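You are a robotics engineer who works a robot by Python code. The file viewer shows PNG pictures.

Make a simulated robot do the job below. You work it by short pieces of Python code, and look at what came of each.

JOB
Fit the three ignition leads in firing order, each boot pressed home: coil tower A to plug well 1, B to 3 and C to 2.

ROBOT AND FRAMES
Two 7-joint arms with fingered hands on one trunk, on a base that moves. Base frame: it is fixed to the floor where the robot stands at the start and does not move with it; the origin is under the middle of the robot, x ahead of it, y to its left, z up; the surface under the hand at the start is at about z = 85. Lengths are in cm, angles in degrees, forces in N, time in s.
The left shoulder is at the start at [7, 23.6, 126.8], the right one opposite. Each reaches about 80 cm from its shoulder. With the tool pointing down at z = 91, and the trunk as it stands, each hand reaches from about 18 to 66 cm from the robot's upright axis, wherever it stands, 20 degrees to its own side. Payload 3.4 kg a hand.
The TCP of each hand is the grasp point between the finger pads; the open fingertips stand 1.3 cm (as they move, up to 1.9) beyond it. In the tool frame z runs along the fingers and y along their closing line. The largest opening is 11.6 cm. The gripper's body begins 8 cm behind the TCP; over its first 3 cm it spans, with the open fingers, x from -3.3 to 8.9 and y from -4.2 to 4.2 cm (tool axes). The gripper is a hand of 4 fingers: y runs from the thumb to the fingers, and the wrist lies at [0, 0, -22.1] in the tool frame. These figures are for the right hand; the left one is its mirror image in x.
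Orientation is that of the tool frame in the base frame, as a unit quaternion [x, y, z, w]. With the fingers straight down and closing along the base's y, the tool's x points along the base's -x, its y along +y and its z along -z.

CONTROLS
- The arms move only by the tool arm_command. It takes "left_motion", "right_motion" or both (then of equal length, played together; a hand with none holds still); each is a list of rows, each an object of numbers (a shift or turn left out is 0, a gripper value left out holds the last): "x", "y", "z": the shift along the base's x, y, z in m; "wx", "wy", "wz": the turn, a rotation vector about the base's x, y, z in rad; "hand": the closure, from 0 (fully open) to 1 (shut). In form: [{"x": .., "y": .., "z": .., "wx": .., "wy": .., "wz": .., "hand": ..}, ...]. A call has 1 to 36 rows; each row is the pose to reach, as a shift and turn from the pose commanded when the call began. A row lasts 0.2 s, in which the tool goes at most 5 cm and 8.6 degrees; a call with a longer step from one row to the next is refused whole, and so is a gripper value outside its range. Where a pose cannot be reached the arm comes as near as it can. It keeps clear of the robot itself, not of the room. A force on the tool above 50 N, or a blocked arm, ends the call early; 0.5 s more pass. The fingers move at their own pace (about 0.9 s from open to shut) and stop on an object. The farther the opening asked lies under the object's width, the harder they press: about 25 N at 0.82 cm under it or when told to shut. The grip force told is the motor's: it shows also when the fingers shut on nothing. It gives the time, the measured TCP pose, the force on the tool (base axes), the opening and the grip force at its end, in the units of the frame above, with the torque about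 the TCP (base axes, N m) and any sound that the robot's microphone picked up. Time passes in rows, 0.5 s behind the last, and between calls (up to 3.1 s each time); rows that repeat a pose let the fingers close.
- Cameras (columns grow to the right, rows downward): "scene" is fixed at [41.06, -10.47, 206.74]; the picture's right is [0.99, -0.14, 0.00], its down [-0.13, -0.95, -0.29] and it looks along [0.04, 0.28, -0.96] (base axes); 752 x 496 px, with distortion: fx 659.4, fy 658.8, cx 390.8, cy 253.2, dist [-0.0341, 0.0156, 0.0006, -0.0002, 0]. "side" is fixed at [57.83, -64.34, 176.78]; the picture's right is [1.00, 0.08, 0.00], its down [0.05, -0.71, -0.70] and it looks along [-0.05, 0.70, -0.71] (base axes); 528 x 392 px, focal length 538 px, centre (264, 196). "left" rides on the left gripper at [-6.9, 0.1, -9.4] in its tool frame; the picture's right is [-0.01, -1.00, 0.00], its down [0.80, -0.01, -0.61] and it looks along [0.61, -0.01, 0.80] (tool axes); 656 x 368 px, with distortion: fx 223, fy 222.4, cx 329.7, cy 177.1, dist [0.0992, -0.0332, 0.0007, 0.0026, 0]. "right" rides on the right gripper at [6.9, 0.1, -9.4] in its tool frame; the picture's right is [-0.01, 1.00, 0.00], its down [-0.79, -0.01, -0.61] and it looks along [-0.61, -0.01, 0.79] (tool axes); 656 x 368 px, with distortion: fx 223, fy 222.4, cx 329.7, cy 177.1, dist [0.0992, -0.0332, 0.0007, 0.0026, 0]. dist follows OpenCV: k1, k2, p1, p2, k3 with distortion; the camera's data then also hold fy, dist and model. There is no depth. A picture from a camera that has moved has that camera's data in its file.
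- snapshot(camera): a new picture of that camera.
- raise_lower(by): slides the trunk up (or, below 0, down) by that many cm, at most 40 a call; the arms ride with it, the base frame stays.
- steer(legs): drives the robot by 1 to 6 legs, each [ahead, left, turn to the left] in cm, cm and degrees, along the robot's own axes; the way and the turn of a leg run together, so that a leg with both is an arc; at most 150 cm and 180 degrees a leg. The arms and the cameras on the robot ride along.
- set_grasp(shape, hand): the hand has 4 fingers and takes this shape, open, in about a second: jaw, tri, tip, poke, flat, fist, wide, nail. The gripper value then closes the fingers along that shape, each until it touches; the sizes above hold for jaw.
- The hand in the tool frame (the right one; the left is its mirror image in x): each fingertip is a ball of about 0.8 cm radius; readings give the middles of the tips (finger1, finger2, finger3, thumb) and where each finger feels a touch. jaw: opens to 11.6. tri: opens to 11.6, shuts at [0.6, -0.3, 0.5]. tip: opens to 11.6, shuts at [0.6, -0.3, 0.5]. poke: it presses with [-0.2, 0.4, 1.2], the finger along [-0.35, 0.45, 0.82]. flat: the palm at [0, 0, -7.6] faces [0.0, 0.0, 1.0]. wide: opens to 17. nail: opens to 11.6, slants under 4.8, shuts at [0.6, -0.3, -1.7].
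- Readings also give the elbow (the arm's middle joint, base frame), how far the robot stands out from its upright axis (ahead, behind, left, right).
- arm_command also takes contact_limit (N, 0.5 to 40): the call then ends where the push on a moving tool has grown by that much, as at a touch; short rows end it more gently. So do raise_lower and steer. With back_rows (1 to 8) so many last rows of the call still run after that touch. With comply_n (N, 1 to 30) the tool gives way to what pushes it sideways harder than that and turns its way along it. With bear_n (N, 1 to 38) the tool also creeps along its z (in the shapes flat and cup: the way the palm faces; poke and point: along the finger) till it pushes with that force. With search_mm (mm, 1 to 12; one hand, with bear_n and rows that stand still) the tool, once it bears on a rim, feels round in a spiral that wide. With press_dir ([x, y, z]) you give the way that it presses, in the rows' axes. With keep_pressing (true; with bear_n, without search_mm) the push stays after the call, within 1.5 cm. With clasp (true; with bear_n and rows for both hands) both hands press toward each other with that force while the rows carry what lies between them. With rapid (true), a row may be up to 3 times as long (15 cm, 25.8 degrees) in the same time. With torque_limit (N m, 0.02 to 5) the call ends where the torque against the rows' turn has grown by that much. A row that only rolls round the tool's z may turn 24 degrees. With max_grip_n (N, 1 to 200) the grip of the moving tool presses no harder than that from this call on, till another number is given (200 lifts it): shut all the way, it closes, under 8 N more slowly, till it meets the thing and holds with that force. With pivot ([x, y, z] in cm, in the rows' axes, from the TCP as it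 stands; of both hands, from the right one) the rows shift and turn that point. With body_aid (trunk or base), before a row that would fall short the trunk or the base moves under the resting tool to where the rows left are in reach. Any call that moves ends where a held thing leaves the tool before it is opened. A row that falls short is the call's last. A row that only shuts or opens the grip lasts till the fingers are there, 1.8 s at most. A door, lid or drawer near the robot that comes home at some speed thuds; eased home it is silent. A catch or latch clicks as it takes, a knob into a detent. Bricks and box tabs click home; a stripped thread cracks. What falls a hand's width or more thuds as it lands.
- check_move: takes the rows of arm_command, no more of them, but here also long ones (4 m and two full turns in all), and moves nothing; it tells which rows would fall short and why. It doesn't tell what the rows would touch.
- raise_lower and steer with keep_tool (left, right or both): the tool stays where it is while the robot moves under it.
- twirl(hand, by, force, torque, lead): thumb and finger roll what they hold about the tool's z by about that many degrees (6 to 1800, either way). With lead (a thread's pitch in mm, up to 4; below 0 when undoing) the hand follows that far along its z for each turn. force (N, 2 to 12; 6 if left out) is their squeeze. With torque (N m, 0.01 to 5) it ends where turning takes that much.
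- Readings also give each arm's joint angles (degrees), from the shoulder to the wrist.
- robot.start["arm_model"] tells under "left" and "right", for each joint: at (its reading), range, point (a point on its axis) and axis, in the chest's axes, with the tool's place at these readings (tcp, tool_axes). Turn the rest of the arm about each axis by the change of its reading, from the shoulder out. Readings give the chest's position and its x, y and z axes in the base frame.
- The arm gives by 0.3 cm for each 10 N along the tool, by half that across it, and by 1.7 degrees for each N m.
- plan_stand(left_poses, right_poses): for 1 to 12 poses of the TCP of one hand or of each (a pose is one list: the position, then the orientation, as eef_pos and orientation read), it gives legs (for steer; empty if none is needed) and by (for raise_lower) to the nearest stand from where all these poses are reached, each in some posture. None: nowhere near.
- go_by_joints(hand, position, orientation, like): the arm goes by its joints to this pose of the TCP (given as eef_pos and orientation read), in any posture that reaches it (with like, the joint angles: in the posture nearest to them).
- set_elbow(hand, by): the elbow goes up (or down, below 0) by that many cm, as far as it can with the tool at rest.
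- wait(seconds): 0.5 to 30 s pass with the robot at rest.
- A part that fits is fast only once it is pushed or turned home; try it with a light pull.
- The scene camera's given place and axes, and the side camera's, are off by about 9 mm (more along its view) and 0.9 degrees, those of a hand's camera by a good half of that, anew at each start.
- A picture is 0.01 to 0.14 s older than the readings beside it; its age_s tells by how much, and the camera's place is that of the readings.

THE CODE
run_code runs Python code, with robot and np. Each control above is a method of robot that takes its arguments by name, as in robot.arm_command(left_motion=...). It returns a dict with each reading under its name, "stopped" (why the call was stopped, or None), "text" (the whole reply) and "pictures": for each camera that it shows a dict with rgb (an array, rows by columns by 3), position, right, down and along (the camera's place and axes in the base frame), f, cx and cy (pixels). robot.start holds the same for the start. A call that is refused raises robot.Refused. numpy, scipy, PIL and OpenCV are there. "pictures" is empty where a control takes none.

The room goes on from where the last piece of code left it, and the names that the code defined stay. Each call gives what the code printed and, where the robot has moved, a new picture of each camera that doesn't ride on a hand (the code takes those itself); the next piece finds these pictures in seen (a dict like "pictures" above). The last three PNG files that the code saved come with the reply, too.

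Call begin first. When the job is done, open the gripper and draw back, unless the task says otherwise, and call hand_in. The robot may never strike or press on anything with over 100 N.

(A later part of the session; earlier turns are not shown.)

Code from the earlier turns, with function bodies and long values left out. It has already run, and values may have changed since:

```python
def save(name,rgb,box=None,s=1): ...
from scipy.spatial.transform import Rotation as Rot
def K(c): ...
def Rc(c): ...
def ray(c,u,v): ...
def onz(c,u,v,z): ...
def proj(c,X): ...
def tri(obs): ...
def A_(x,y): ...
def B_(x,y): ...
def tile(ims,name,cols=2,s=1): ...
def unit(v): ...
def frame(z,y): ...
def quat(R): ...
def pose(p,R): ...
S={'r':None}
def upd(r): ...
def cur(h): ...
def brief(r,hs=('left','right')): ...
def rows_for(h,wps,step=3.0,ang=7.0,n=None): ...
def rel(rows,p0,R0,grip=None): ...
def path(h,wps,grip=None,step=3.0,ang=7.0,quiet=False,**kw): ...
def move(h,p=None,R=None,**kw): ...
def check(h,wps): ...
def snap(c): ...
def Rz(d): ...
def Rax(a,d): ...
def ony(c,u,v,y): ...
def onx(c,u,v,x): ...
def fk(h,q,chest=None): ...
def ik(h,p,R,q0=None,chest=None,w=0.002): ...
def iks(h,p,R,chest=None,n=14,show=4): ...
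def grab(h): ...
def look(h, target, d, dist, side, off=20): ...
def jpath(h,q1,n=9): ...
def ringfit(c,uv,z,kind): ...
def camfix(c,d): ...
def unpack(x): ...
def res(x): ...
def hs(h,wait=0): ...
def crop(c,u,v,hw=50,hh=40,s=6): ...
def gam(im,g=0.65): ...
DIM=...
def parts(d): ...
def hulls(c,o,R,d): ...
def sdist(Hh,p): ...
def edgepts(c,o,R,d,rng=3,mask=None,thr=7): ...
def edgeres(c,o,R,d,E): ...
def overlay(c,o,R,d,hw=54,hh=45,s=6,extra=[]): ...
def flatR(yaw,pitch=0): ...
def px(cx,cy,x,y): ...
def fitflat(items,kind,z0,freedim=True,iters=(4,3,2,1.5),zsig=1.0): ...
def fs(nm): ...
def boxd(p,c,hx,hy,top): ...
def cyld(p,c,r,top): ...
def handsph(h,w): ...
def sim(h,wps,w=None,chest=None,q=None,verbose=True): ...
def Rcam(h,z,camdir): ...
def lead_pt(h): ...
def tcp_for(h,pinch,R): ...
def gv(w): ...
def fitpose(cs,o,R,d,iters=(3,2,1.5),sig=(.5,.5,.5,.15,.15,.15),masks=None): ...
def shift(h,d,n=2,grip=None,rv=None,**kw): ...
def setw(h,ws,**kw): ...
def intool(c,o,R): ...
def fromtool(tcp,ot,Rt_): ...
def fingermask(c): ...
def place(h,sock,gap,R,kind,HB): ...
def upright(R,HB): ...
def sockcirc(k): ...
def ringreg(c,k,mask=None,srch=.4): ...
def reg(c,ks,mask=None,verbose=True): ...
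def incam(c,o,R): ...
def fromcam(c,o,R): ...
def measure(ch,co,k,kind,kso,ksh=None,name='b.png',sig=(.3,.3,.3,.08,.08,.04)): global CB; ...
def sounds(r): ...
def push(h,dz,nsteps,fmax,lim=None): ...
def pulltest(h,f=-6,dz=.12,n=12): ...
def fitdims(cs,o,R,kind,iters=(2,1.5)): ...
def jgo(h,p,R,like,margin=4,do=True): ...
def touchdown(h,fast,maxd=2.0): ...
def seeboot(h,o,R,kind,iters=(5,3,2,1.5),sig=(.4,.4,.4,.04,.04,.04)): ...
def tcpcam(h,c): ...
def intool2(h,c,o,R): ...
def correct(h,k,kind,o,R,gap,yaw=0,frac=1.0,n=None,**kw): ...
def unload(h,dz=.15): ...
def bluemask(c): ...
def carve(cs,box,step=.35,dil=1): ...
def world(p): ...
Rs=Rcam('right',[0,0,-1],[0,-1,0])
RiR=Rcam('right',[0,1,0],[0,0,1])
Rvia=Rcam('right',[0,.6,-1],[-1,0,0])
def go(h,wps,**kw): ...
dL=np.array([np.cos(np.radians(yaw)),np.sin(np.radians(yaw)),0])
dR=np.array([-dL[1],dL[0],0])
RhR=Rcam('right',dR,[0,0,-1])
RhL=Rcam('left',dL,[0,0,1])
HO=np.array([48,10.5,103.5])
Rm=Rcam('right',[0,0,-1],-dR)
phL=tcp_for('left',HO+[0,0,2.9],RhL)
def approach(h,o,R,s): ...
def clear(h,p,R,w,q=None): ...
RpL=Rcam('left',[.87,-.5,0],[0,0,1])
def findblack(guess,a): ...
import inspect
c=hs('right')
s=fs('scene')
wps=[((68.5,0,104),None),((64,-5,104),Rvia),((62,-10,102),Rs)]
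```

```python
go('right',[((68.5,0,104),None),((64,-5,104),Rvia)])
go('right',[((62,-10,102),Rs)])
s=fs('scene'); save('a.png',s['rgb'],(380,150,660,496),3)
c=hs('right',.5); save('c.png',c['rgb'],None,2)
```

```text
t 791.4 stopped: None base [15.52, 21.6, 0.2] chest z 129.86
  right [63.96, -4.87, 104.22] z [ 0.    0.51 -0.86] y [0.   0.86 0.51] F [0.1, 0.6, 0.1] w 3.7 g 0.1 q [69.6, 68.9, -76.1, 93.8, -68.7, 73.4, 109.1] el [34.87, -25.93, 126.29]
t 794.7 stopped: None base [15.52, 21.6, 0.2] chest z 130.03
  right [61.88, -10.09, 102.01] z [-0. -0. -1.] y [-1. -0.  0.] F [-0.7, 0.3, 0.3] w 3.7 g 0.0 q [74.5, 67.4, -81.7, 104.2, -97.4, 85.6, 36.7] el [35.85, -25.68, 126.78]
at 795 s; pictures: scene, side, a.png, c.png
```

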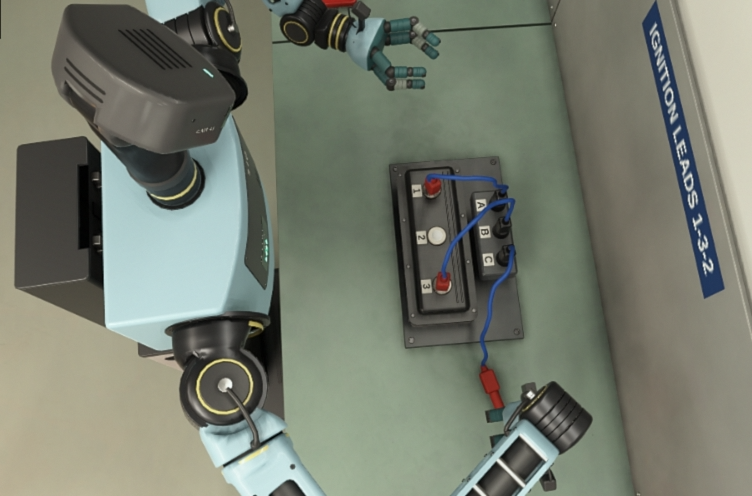

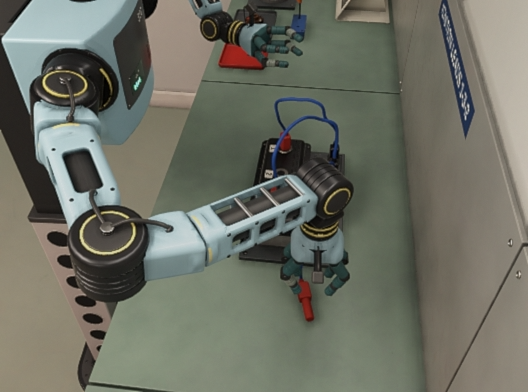

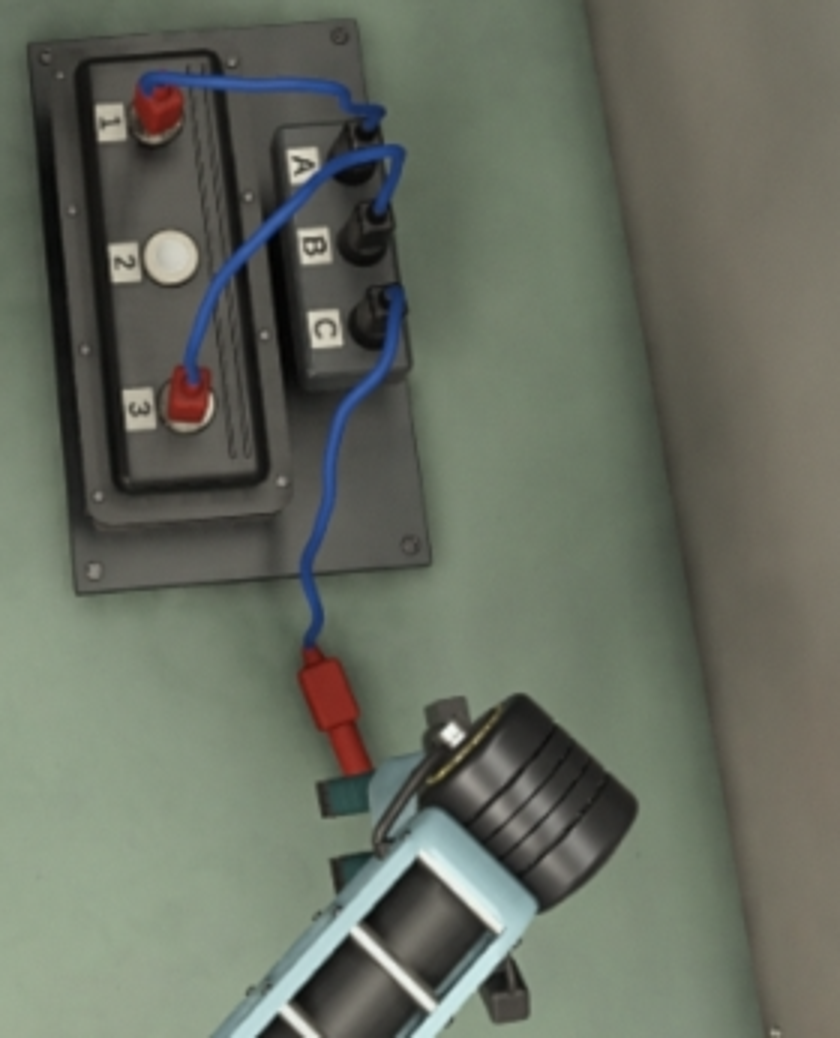

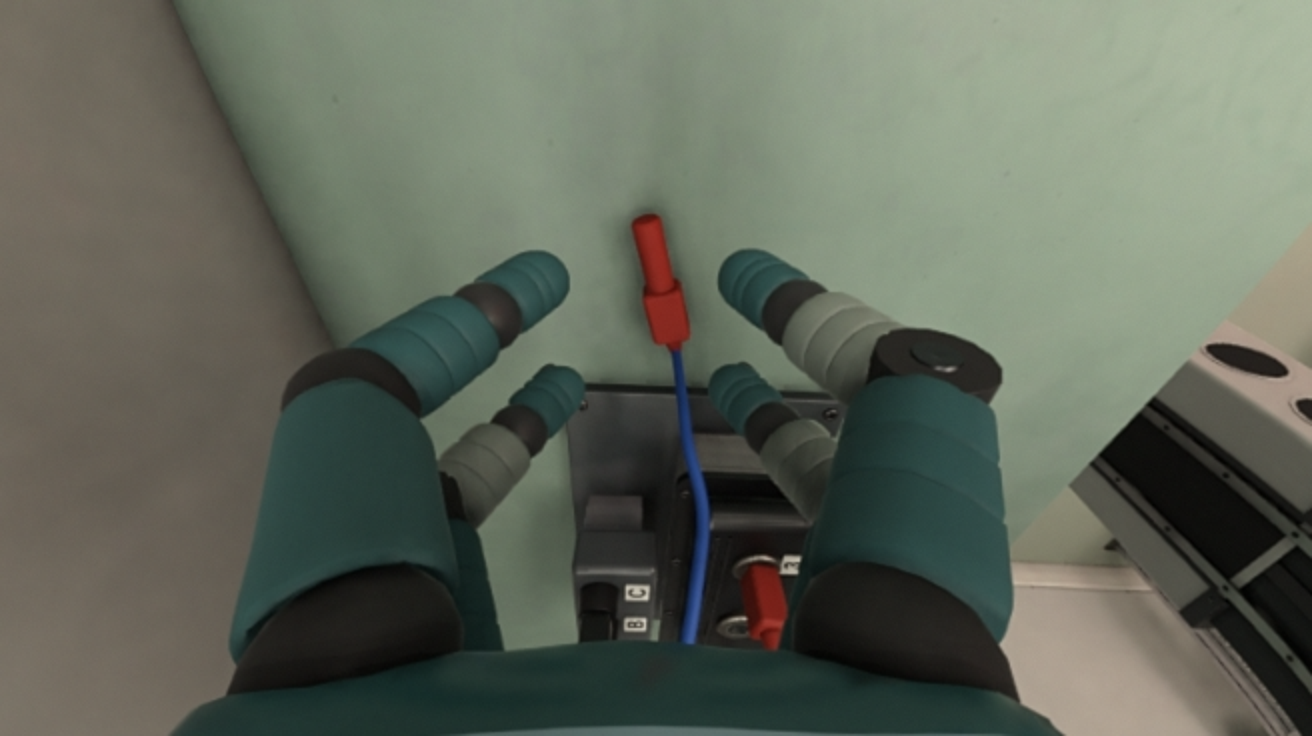

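```python
s2=fs('side')
tipp=onz(c,647/2,218/2,86.0); fr=onz(c,662/2,293/2,86.1); rear=onz(c,672/2,345/2,86.3); print(tipp,fr,rear)
a=unit(tipp-rear); a[2]=0; a=unit(a)
res=[]
for roll in (0,90):
    x=np.cross([0,0,1],a); R0=np.column_stack([x,np.cross(a,x),a])@Rz(roll)
    o0=tipp-a*4.45; o0[2]=86.03 if roll==0 else 86.25
    o,R=fitpose([c,s,s2],o0,R0,DIM['r'],iters=(4,3,2,1.5),masks=[fingermask(c),None,None])
    print(roll,o,R.T); res.append((o,R))
tile([overlay(cc,*res[i],DIM['r'],45,45,5) for i in (0,1) for cc in (c,s,s2)],'b.png')
o,R=res[0]; a=unit(R[:,2]*[1,1,0])
Rp=Rcam('right',[0,0,-1],a); pp=tcp_for('right',o+a*2.8,Rp); print(pp)
sim('right',[(pp+[0,0,5],Rp),(pp,Rp)])
```

```text
[61.92 -7.77 86.  ] [61.05 -2.94 86.1 ] [60.36  1.04 86.3 ]
0 [61.16 -3.67 86.96] [[ 0.96  0.19 -0.22]
 [ 0.21  0.04  0.98]
 [ 0.2  -0.98  0.  ]]
90 [61.18 -3.8  87.  ] [[-0.05  0.09  0.99]
 [-0.98 -0.19 -0.03]
 [ 0.19 -0.98  0.1 ]]
[62.09 -8.27 87.41]
   [62.1 -8.3 92.4] q [  66.   60.  -87.   97. -104.   74.   27.] err 0.0 clear (6.14, 'table', 'tip')
   [62.1 -8.3 87.4] q [  62.   57.  -89.   91. -107.   68.   26.] err 0.0 clear (1.14, 'table', 'tip')
at 795 s; pictures: b.png
```

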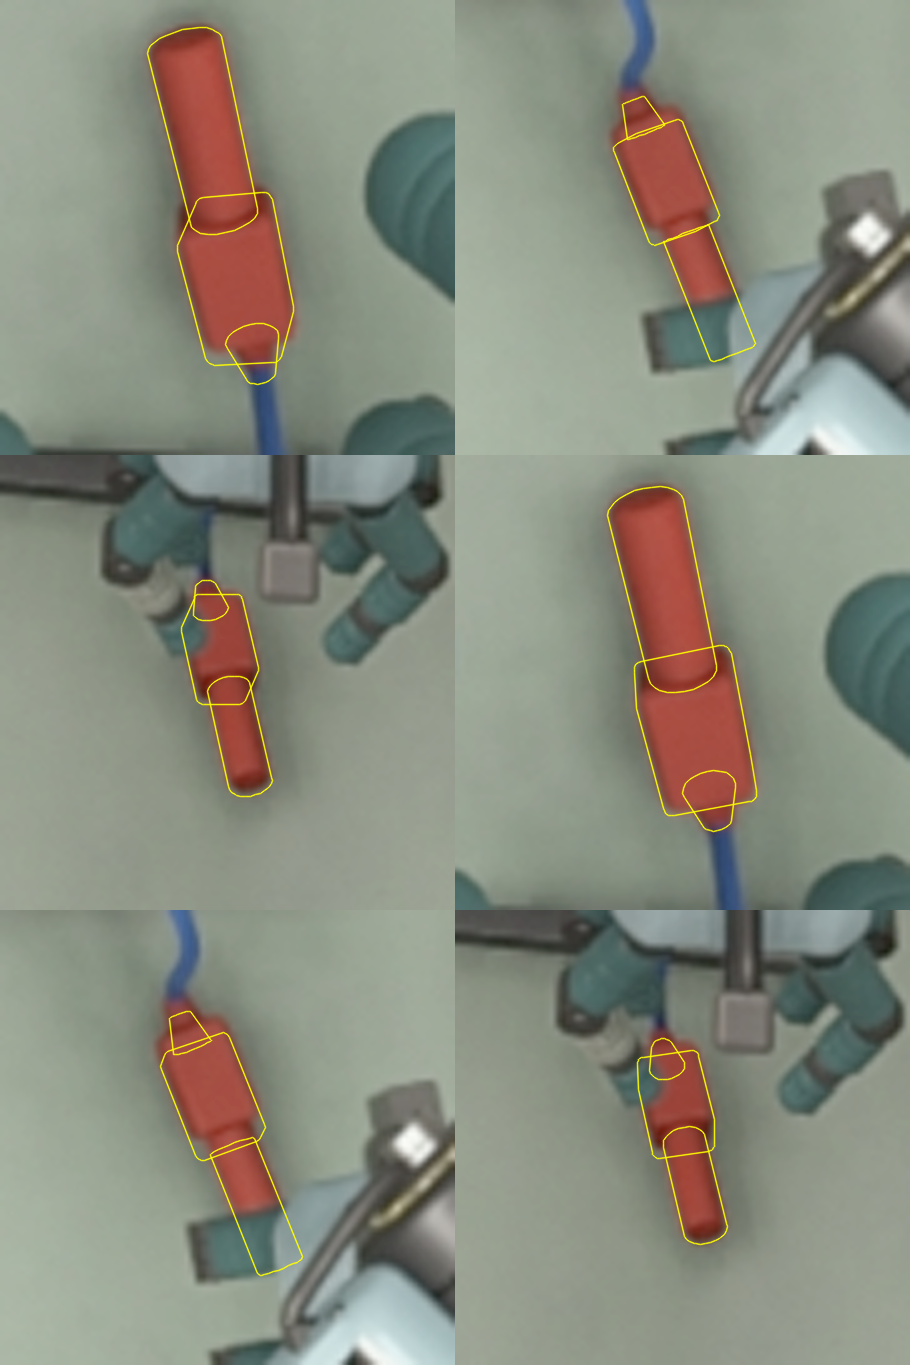

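```python
go('right',[(pp+[0,0,6],Rp)],step=2)
c1=hs('right',.5)
go('right',[(pp+[0,0,6]+a*4+Rp[:,1]*5.5,Rax(a,0)@Rp)],step=2)
c2=hs('right',.5)
go('right',[(pp+[0,0,3]+a*7,Rp)],step=2)
c3=hs('right',.5)
cs=[c1,c2,c3]
res=[]
for roll in (0,90):
    x=np.cross([0,0,1],a); R0=np.column_stack([x,np.cross(a,x),a])@Rz(roll)
    o0=np.array([61.1,-3.3,86.3])
    o,R=fitpose(cs,o0,R0,DIM['r'],iters=(8,6,4,3,2,1.5),masks=[fingermask(cc) for cc in cs])
    print(roll,o,R.T); res.append((o,R))
tile([overlay(cc,*res[i],DIM['r'],65,65,4) for i in (0,1) for cc in cs],'b.png')
save('c.png',c3['rgb'],None,2)
```

```text
t 796.7 stopped: None base [15.52, 21.6, 0.2] chest z 130.03
  right [62.08, -8.29, 93.43] z [ 0.   -0.01 -1.  ] y [-0.98 -0.2   0.  ] F [-0.3, 0.8, -0.8] w 3.7 g 0.1 q [66.5, 61.4, -86.0, 98.7, -104.3, 75.4, 27.6] el [37.37, -24.07, 123.91]
t 798.6 stopped: None base [15.52, 21.6, 0.2] chest z 130.03
  right [57.43, -13.31, 93.31] z [-0.  0. -1.] y [-0.98 -0.2   0.  ] F [0.1, -0.5, 1.1] w 3.7 g 0.2 q [63.7, 74.3, -85.9, 106.6, -103.1, 71.8, 23.0] el [32.18, -27.56, 125.69]
t 800.4 stopped: None base [15.52, 21.6, 0.2] chest z 130.02
  right [63.65, -15.03, 90.43] z [-0.  0. -1.] y [-0.98 -0.2   0.  ] F [0.4, -0.8, -0.3] w 3.7 g 0.1 q [65.4, 63.1, -88.2, 86.7, -100.2, 69.2, 14.2] el [36.5, -24.8, 123.97]
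0 [61.19 -3.45 85.9 ] [[ 0.94  0.2  -0.29]
 [ 0.29  0.05  0.96]
 [ 0.21 -0.98 -0.01]]
90 [61.21 -3.43 85.89] [[ 0.01 -0.01  1.  ]
 [-0.98 -0.2   0.01]
 [ 0.2  -0.98 -0.01]]
at 801 s; pictures: scene, side, b.png, c.png
```

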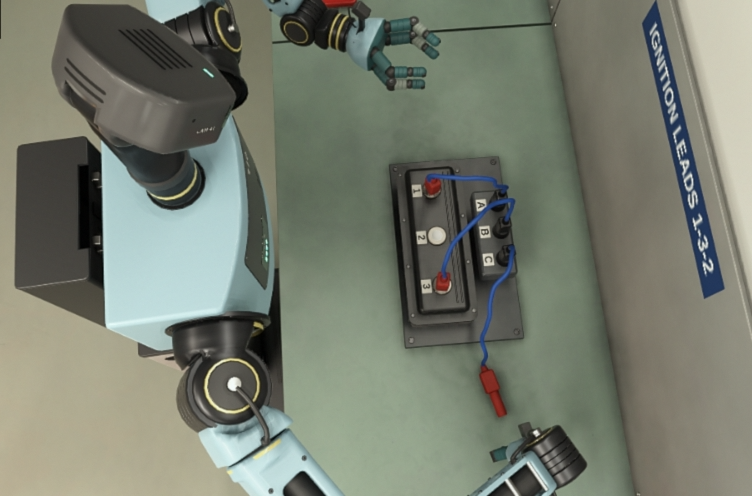

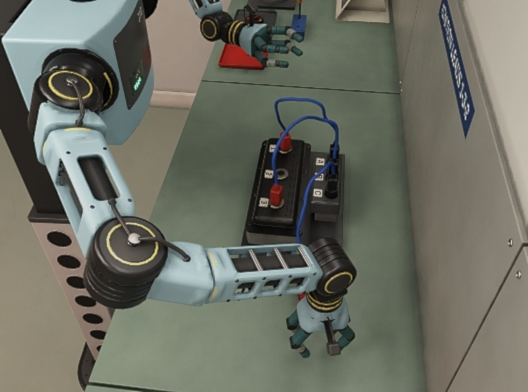

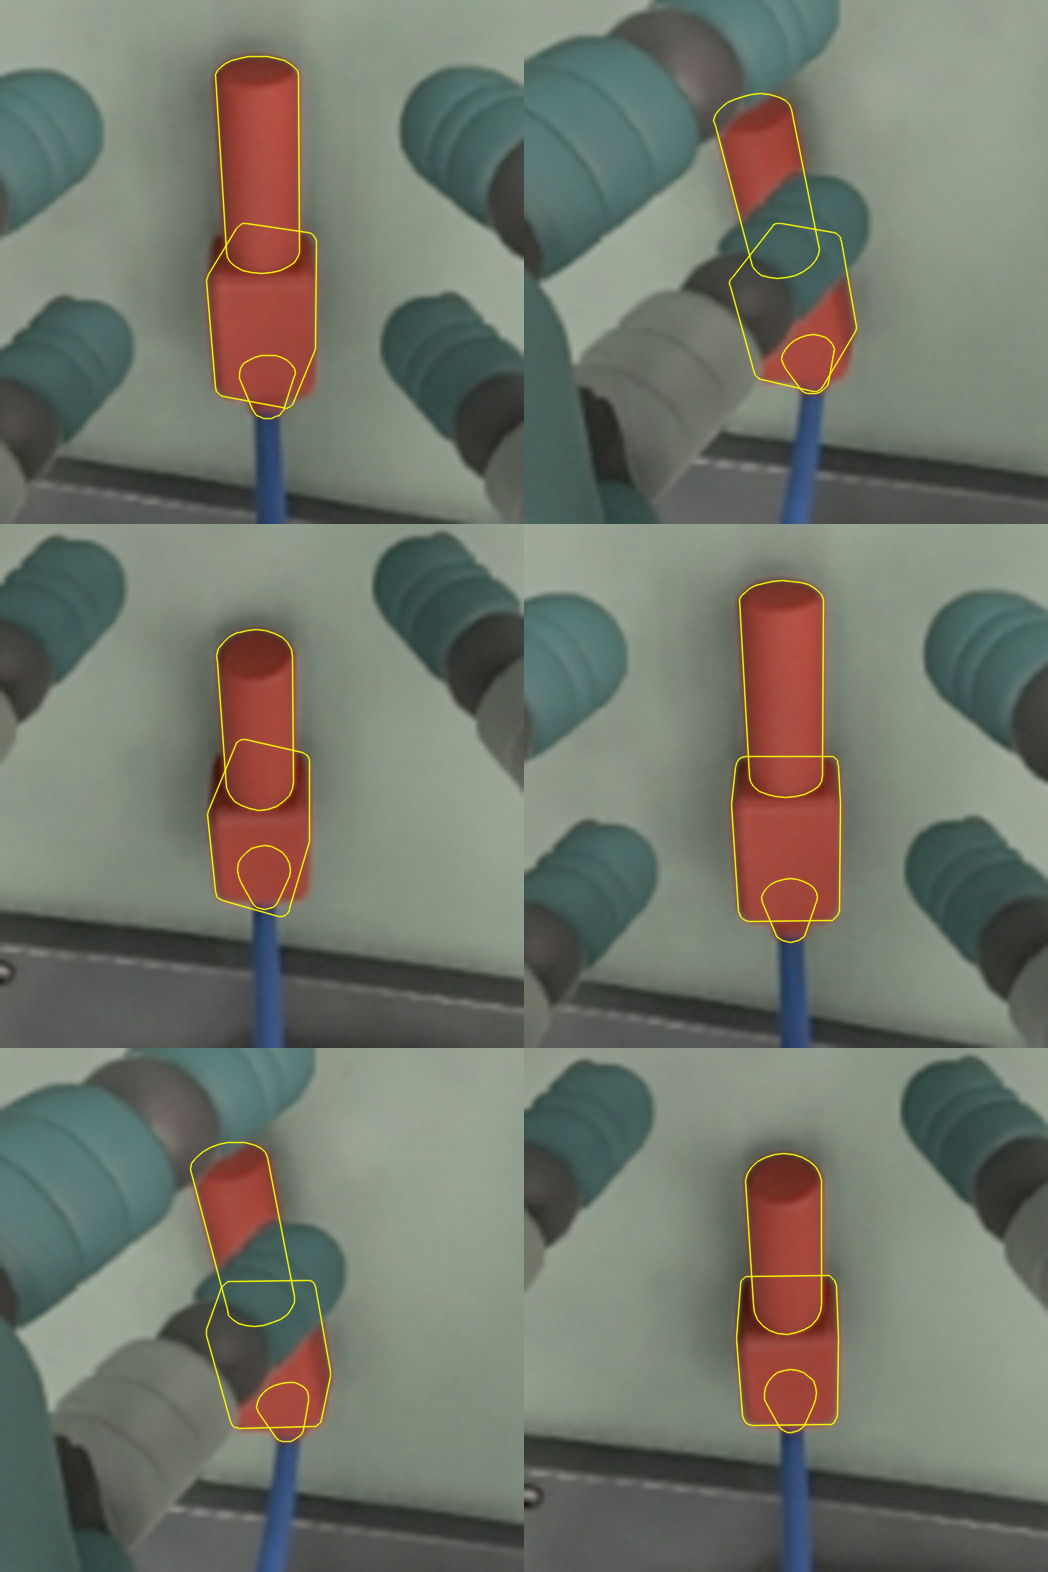

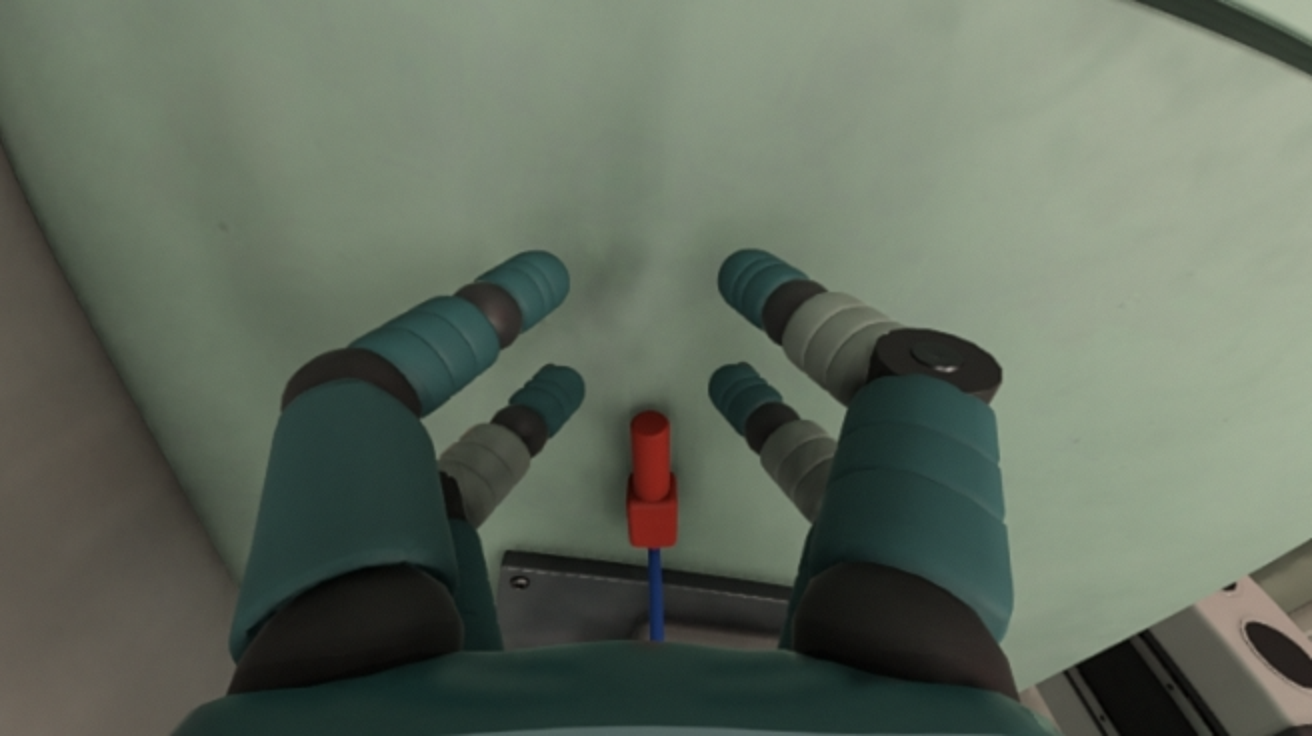

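```python
o,R=res[1]; a=unit(R[:,2]*[1,1,0])
Rp=Rcam('right',[0,0,-1],a); pp=tcp_for('right',o+a*2.8,Rp); print(pp)
go('right',[(pp+[0,0,3.5],Rp)],step=2)
c,o,R=seeboot('right',o,R,'r'); t=intool2('right',c,o,R); print(o,R.T); print('pinch in tool',t[0]+t[1][:,2]*2.8,t[1].T)
print(S['r']['right_fingertips'])
save('b.png',overlay(c,o,R,DIM['r'],65,65,5)); save('c.png',c['rgb'],None,2)
```

```text
[62.14 -8.04 86.34]
t 802.2 stopped: None base [15.52, 21.6, 0.2] chest z 130.02
  right [62.08, -7.87, 89.74] z [ 0. -0. -1.] y [-0.98 -0.2  -0.  ] F [-0.6, 0.6, 0.8] w 3.7 g 0.1 q [64.3, 59.0, -89.0, 95.0, -105.9, 70.4, 27.6] el [37.99, -23.83, 122.98]
[61.23 -3.53 86.05] [[-0.    0.01  1.  ]
 [-0.98 -0.2  -0.  ]
 [ 0.2  -0.98  0.01]]
pinch in tool [-1.82 -0.03  3.78] [[-0.01 -0.   -1.  ]
 [ 0.    1.   -0.  ]
 [ 1.   -0.   -0.01]]
[[1.89, 2.67, 0.49], [-1.84, 2.67, 0.53], [-1.9, -2.77, 0.45], [1.85, -2.69, 0.49]]
at 803 s; pictures: scene, side, b.png, c.png
```

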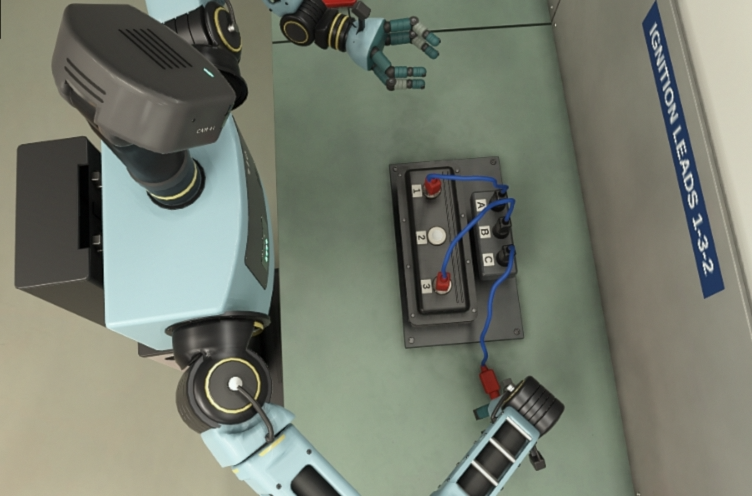

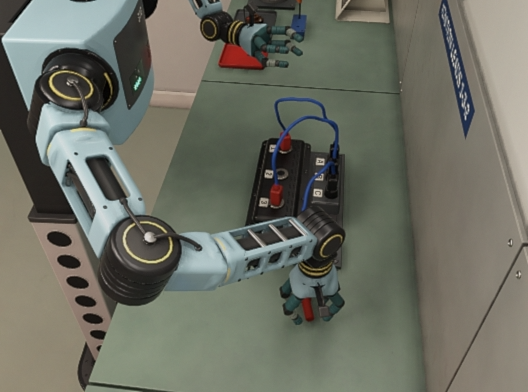

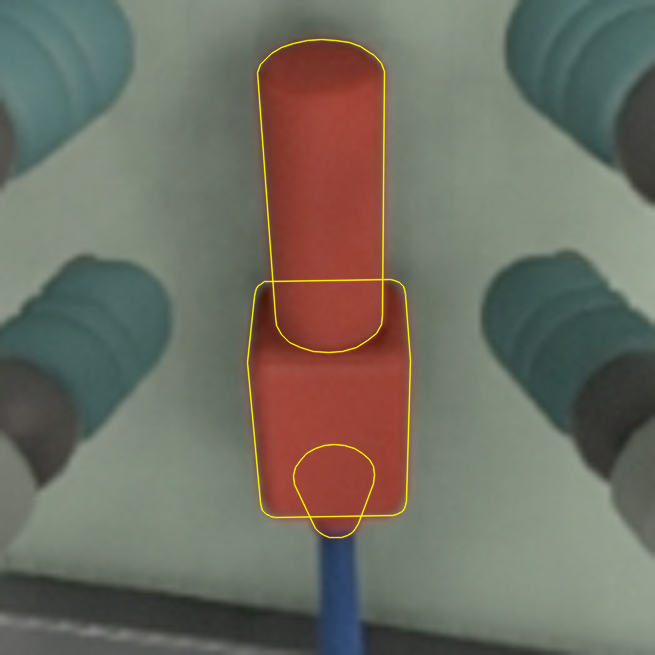

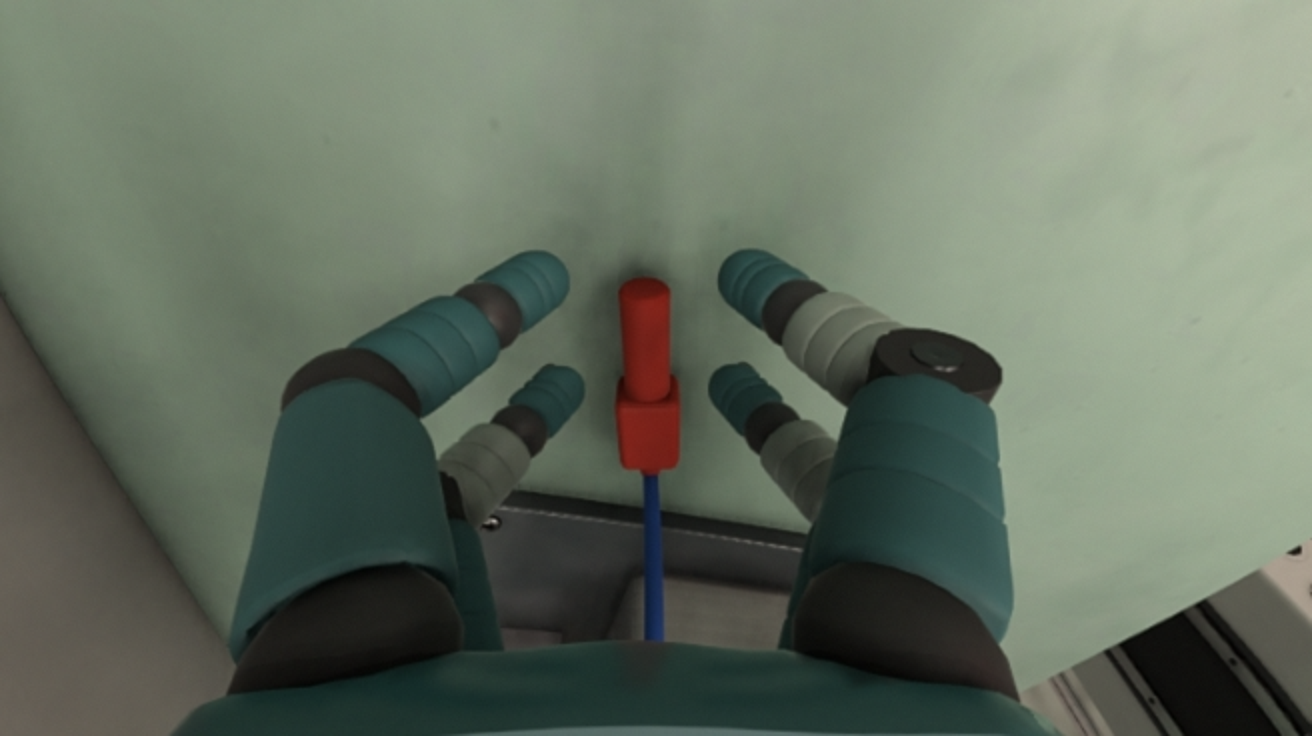

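```python
r=touchdown('right',2.6)
print(r['stopped'], r['right_eef_pos'], r['right_force'])
shift('right',[0,0,.25],n=2); upd(robot.wait(seconds=.5)); brief(S['r'],['right']); print(S['r']['right_mean force'])
o,R=fitpose([hs('right')],o,R,DIM['r'],iters=(5,3,2,1.5),masks=[fingermask(hs('right'))],sig=(.4,.4,.4,.04,.04,.04))
c,o,R=seeboot('right',o,R,'r'); t=intool2('right',c,o,R); print('pinch in tool',t[0]+t[1][:,2]*2.8,t[1].T)
save('b.png',overlay(c,o,R,DIM['r'],75,75,5)); save('c.png',c['rgb'],None,2)
```

```text
t 806.6 stopped: stopped in row 9 (right hand): the force on the tool changed by as much as was asked; the commanded pose now lies on the row's line, as far along as the tool got base [15.52, 21.6, 0.2] chest z 130.02
  right [62.02, -8.13, 86.4] z [ 0.  0. -1.] y [-0.98 -0.2  -0.  ] F [-0.9, 0.0, 0.4] w 3.68 g 0.0 q [61.1, 56.2, -90.0, 90.3, -107.4, 66.2, 26.6] el [38.48, -22.8, 121.32]
  >> right_touch: [[1.7, 2.95, 1.45], -, [-2.04, -2.91, 1.44], [1.51, -2.95, 1.4]]
stopped in row 9 (right hand): the force on the tool changed by as much as was asked; the commanded pose now lies on the row's line, as far along as the tool got [62.02, -8.13, 86.4] [-0.9, 0.0, 0.4]
t 808.1 stopped: None base [15.52, 21.6, 0.2] chest z 130.02
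  right [62.14, -8.0, 86.57] z [ 0. -0. -1.] y [-0.98 -0.2  -0.  ] F [0.18, -0.08, -0.38] w 3.76 g 0.0 q [61.2, 56.4, -89.9, 90.7, -107.4, 66.5, 26.8] el [38.51, -22.91, 121.54]
[0.18, -0.08, -0.38]
pinch in tool [-1.75 -0.08  0.56] [[-0.01 -0.02 -1.  ]
 [ 0.    1.   -0.02]
 [ 1.   -0.   -0.01]]
at 809 s; pictures: scene, side, b.png, c.png
```

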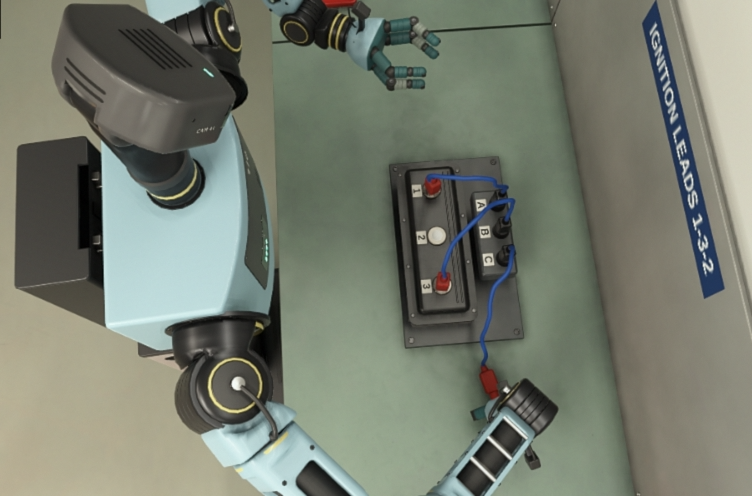

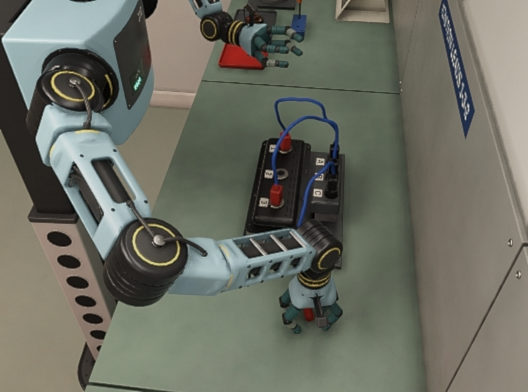

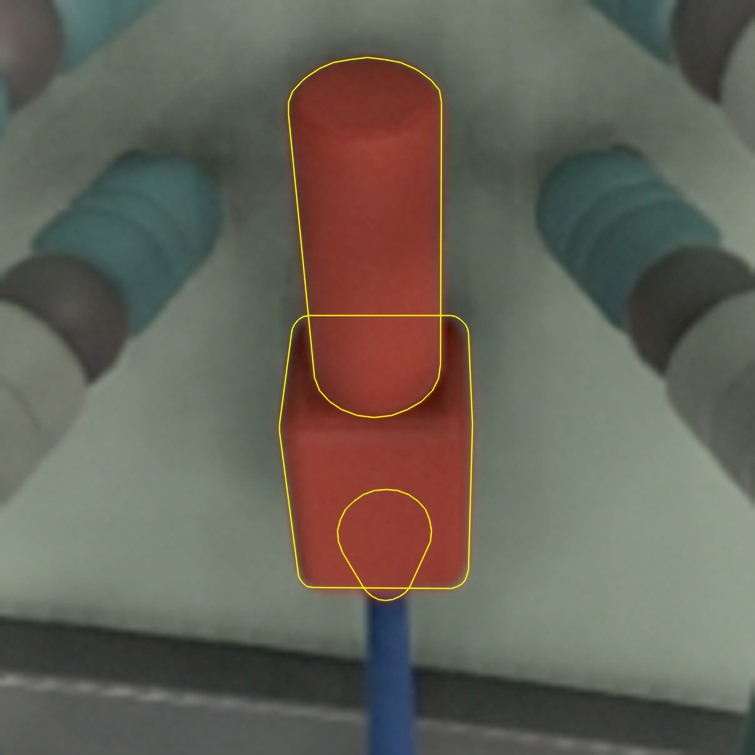

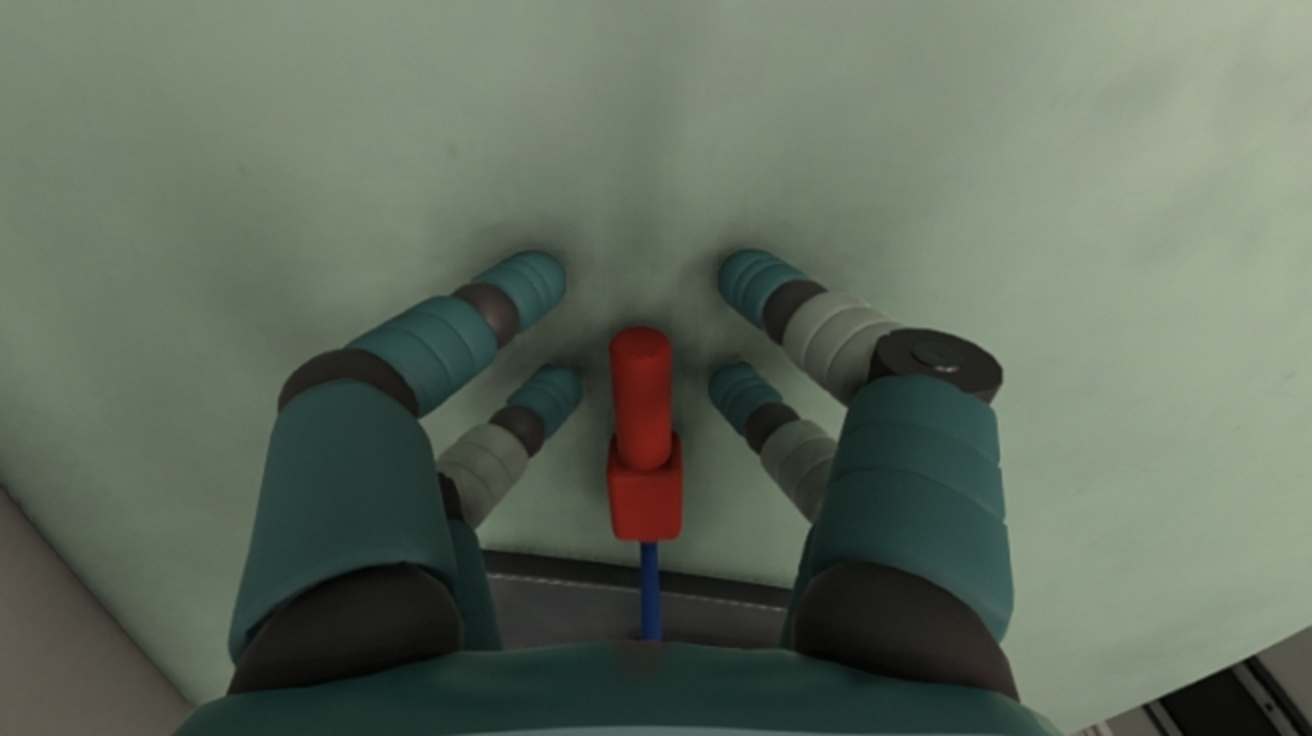

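```python
setw('right',[3.0,2.5,2.1,1.8,1.5,1.2,0.9,0.7,0.7,0.7])
r=shift('right',[0,0.6,2.5],n=5); brief(r,['right'])
c=hs('right',.5)
o,R=fromtool('right',c,*t) if False else (o+[0,0.6,2.5],R)
o,R=fitpose([c],o,R,DIM['r'],iters=(5,3,2,1.5),masks=[fingermask(c)],sig=(.4,.4,.4,.1,.1,.1))
t=intool2('right',c,o,R); print('pinch in tool',t[0]+t[1][:,2]*2.8,t[1].T)
save('b.png',overlay(c,o,R,DIM['r'],75,75,5)); save('c.png',c['rgb'],None,2)
print(RhR.T, RhL.T, Rm.T, HO, dL, dR, phL)
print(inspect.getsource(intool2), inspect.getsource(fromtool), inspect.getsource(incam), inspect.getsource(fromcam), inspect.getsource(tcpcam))
```

```text
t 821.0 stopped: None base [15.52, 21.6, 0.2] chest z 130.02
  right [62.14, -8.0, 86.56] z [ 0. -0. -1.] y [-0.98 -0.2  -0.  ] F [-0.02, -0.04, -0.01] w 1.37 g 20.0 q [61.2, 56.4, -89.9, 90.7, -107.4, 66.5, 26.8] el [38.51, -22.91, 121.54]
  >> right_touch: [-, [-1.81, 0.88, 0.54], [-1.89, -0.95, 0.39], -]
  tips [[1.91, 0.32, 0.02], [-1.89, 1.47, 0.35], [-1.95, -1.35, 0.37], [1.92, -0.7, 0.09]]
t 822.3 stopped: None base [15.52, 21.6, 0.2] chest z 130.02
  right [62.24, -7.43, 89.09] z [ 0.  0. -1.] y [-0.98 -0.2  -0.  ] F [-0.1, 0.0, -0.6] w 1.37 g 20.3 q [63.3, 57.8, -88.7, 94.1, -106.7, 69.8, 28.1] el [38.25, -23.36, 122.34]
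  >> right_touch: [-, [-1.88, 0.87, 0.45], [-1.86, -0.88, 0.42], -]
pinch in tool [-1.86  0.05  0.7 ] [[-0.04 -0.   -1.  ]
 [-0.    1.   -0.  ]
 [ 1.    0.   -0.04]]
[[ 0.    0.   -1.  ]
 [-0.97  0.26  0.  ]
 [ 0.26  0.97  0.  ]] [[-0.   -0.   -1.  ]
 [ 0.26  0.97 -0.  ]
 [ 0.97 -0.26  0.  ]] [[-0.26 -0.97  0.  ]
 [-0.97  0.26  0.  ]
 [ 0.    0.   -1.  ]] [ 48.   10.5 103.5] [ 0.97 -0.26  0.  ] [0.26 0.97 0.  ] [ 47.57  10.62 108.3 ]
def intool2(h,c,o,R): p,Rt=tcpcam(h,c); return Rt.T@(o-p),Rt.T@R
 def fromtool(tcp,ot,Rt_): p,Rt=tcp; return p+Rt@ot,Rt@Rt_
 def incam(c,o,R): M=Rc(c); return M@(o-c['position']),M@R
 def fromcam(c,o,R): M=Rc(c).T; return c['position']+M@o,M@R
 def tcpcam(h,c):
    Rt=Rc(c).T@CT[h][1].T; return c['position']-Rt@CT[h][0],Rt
at 823 s; pictures: scene, side, b.png, c.png
```

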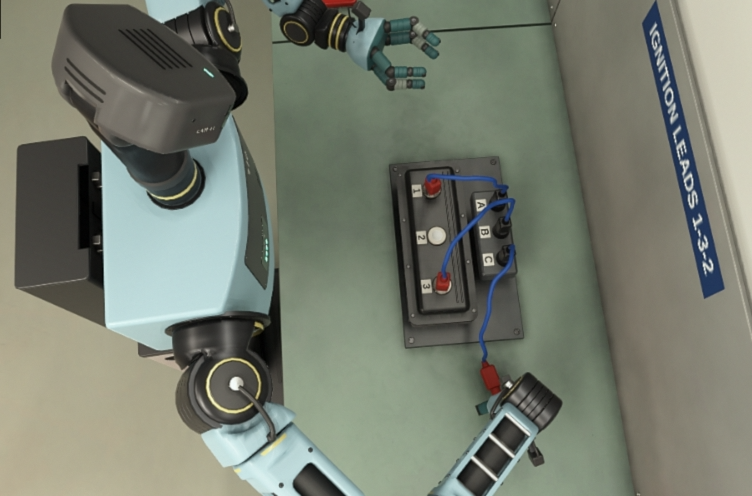

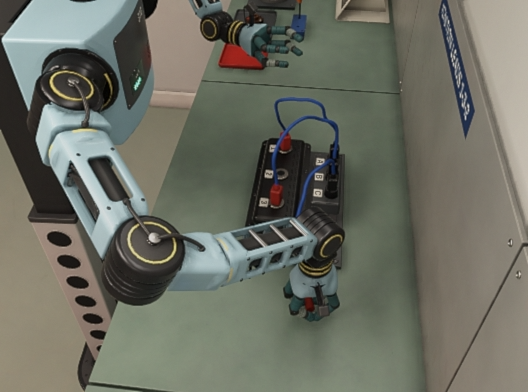

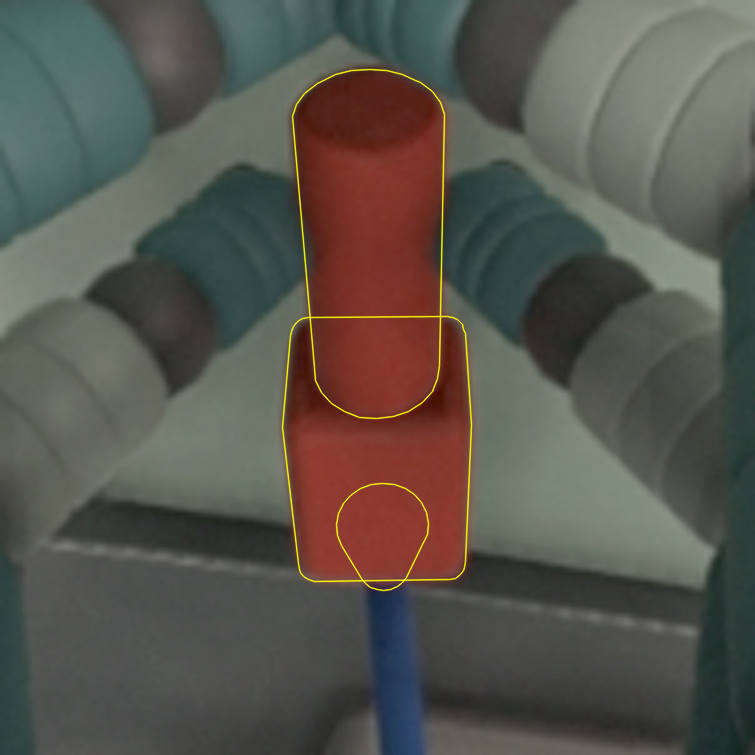

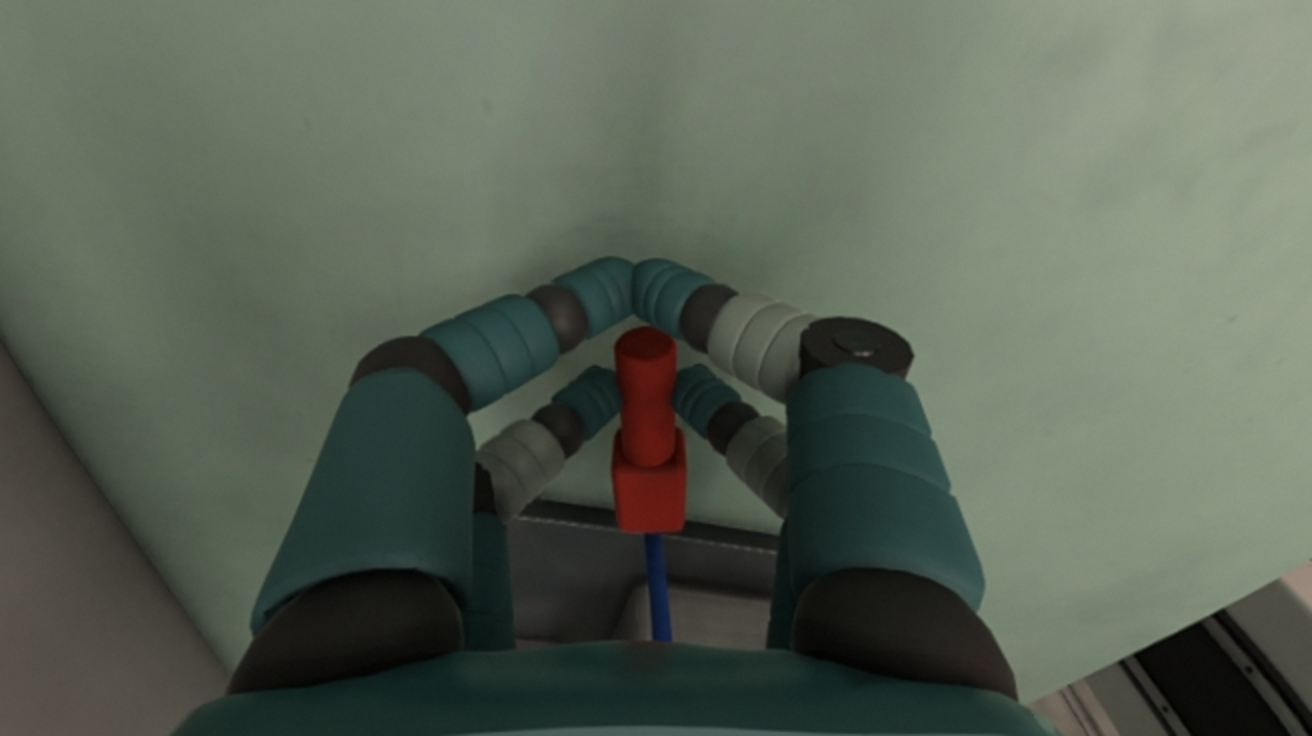

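```python
HBr=t
go('right',[((59,-4,96),Rp),((55,-2,100),Rm)],step=2)
HO3=np.array([48,9.0,103.5])
phR=HO3-RhR@HBr[0]; print(phR)
ch=S['r']
print([k for k in ch.keys()])
```

```text
t 827.1 stopped: None base [15.52, 21.6, 0.2] chest z 130.02
  right [54.75, -2.04, 100.23] z [ 0.   -0.01 -1.  ] y [-0.97  0.26 -0.01] F [0.0, -0.5, -0.6] w 1.37 g 20.2 q [68.7, 66.6, -81.7, 123.4, -103.7, 85.5, 72.0] el [35.59, -25.85, 125.55]
  >> right_touch: [-, [-1.84, 0.92, 0.32], [-1.74, -0.95, 0.44], -]
[47.84  8.19 98.85]
['stopped', 'text', 'time', 'left_eef_pos', 'left_orientation', 'left_force', 'left_ft_torque', 'left_width', 'left_finger_force', 'left_shape', 'left_fingertips', 'left_joint angles', 'left_elbow', 'right_eef_pos', 'right_orientation', 'right_force', 'right_ft_torque', 'right_width', 'right_finger_force', 'right_shape', 'right_fingertips', 'right_touch', 'right_joint angles', 'right_elbow', "right joints allow a turn about the tool's z of", 'trunk travel left (down, up)', 'robot x, y, heading', 'stands out', 'chest position', 'chest axes', 'pictures']
at 827 s; pictures: scene, side
```

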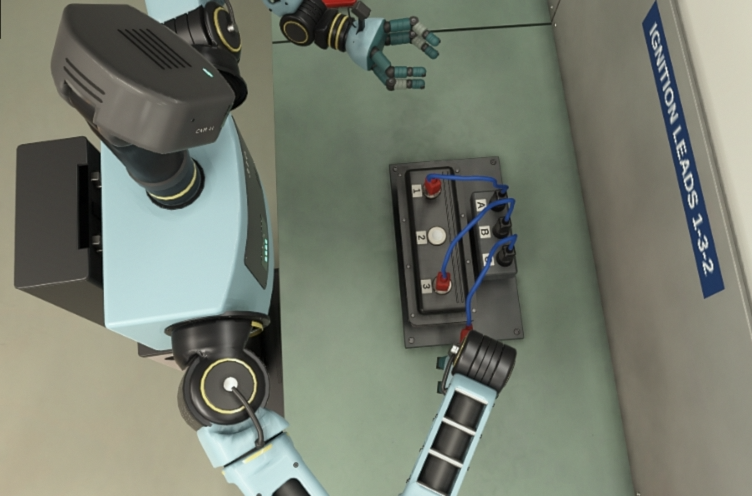

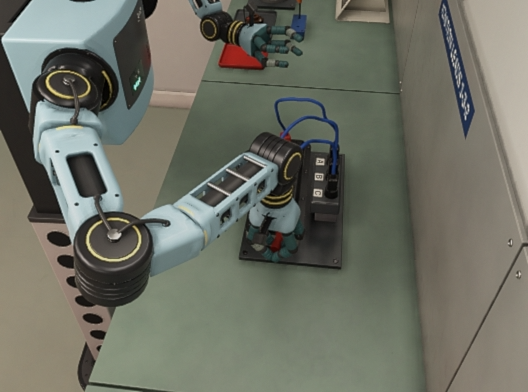

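```python
r=upd(robot.steer(legs=[[-8,0,0],[-8,-7,0]],keep_tool='right')); brief(r)
print(r['chest position'])
sim('right',[((50,2,100),Rot.from_rotvec(Rot.from_matrix(RhR@Rm.T).as_rotvec()*.5).as_matrix()@Rm),(phR,RhR)])
```

```text
t 833.9 stopped: None base [-0.13, 15.07, 0.1] chest z 129.88
  left [40.04, 43.02, 110.87] z [ 0.87 -0.5  -0.  ] y [0.5  0.87 0.  ] F [-0.1, -1.0, 0.2] w 4.49 g 0.1 q [21.0, 106.7, -76.4, 133.8, 76.4, 50.2, 77.7] el [5.65, 65.33, 134.84]
  right [54.99, -1.8, 100.07] z [-0.   -0.01 -1.  ] y [-0.97  0.26  0.  ] F [-0.4, 0.0, -0.2] w 1.37 g 20.0 q [76.0, 32.6, -82.3, 77.2, -101.9, 87.7, 59.3] el [30.94, -20.81, 123.95]
  >> right_touch: [-, [-1.77, 0.88, 0.46], [-1.73, -0.96, 0.46], -]
[0.24, 14.82, 129.88]
   [ 50.   2. 100.] q [ 52.  57. -67. 100. -78.  49.  41.] err 0.0 clear (8.86, 'cover', 'tip')
   [47.8  8.2 98.8] q [ 15.  37. -38.  83. -38.  51. -18.] err 0.0 clear (2.97, 'cover', 'tip')
at 834 s; pictures: scene, side
```

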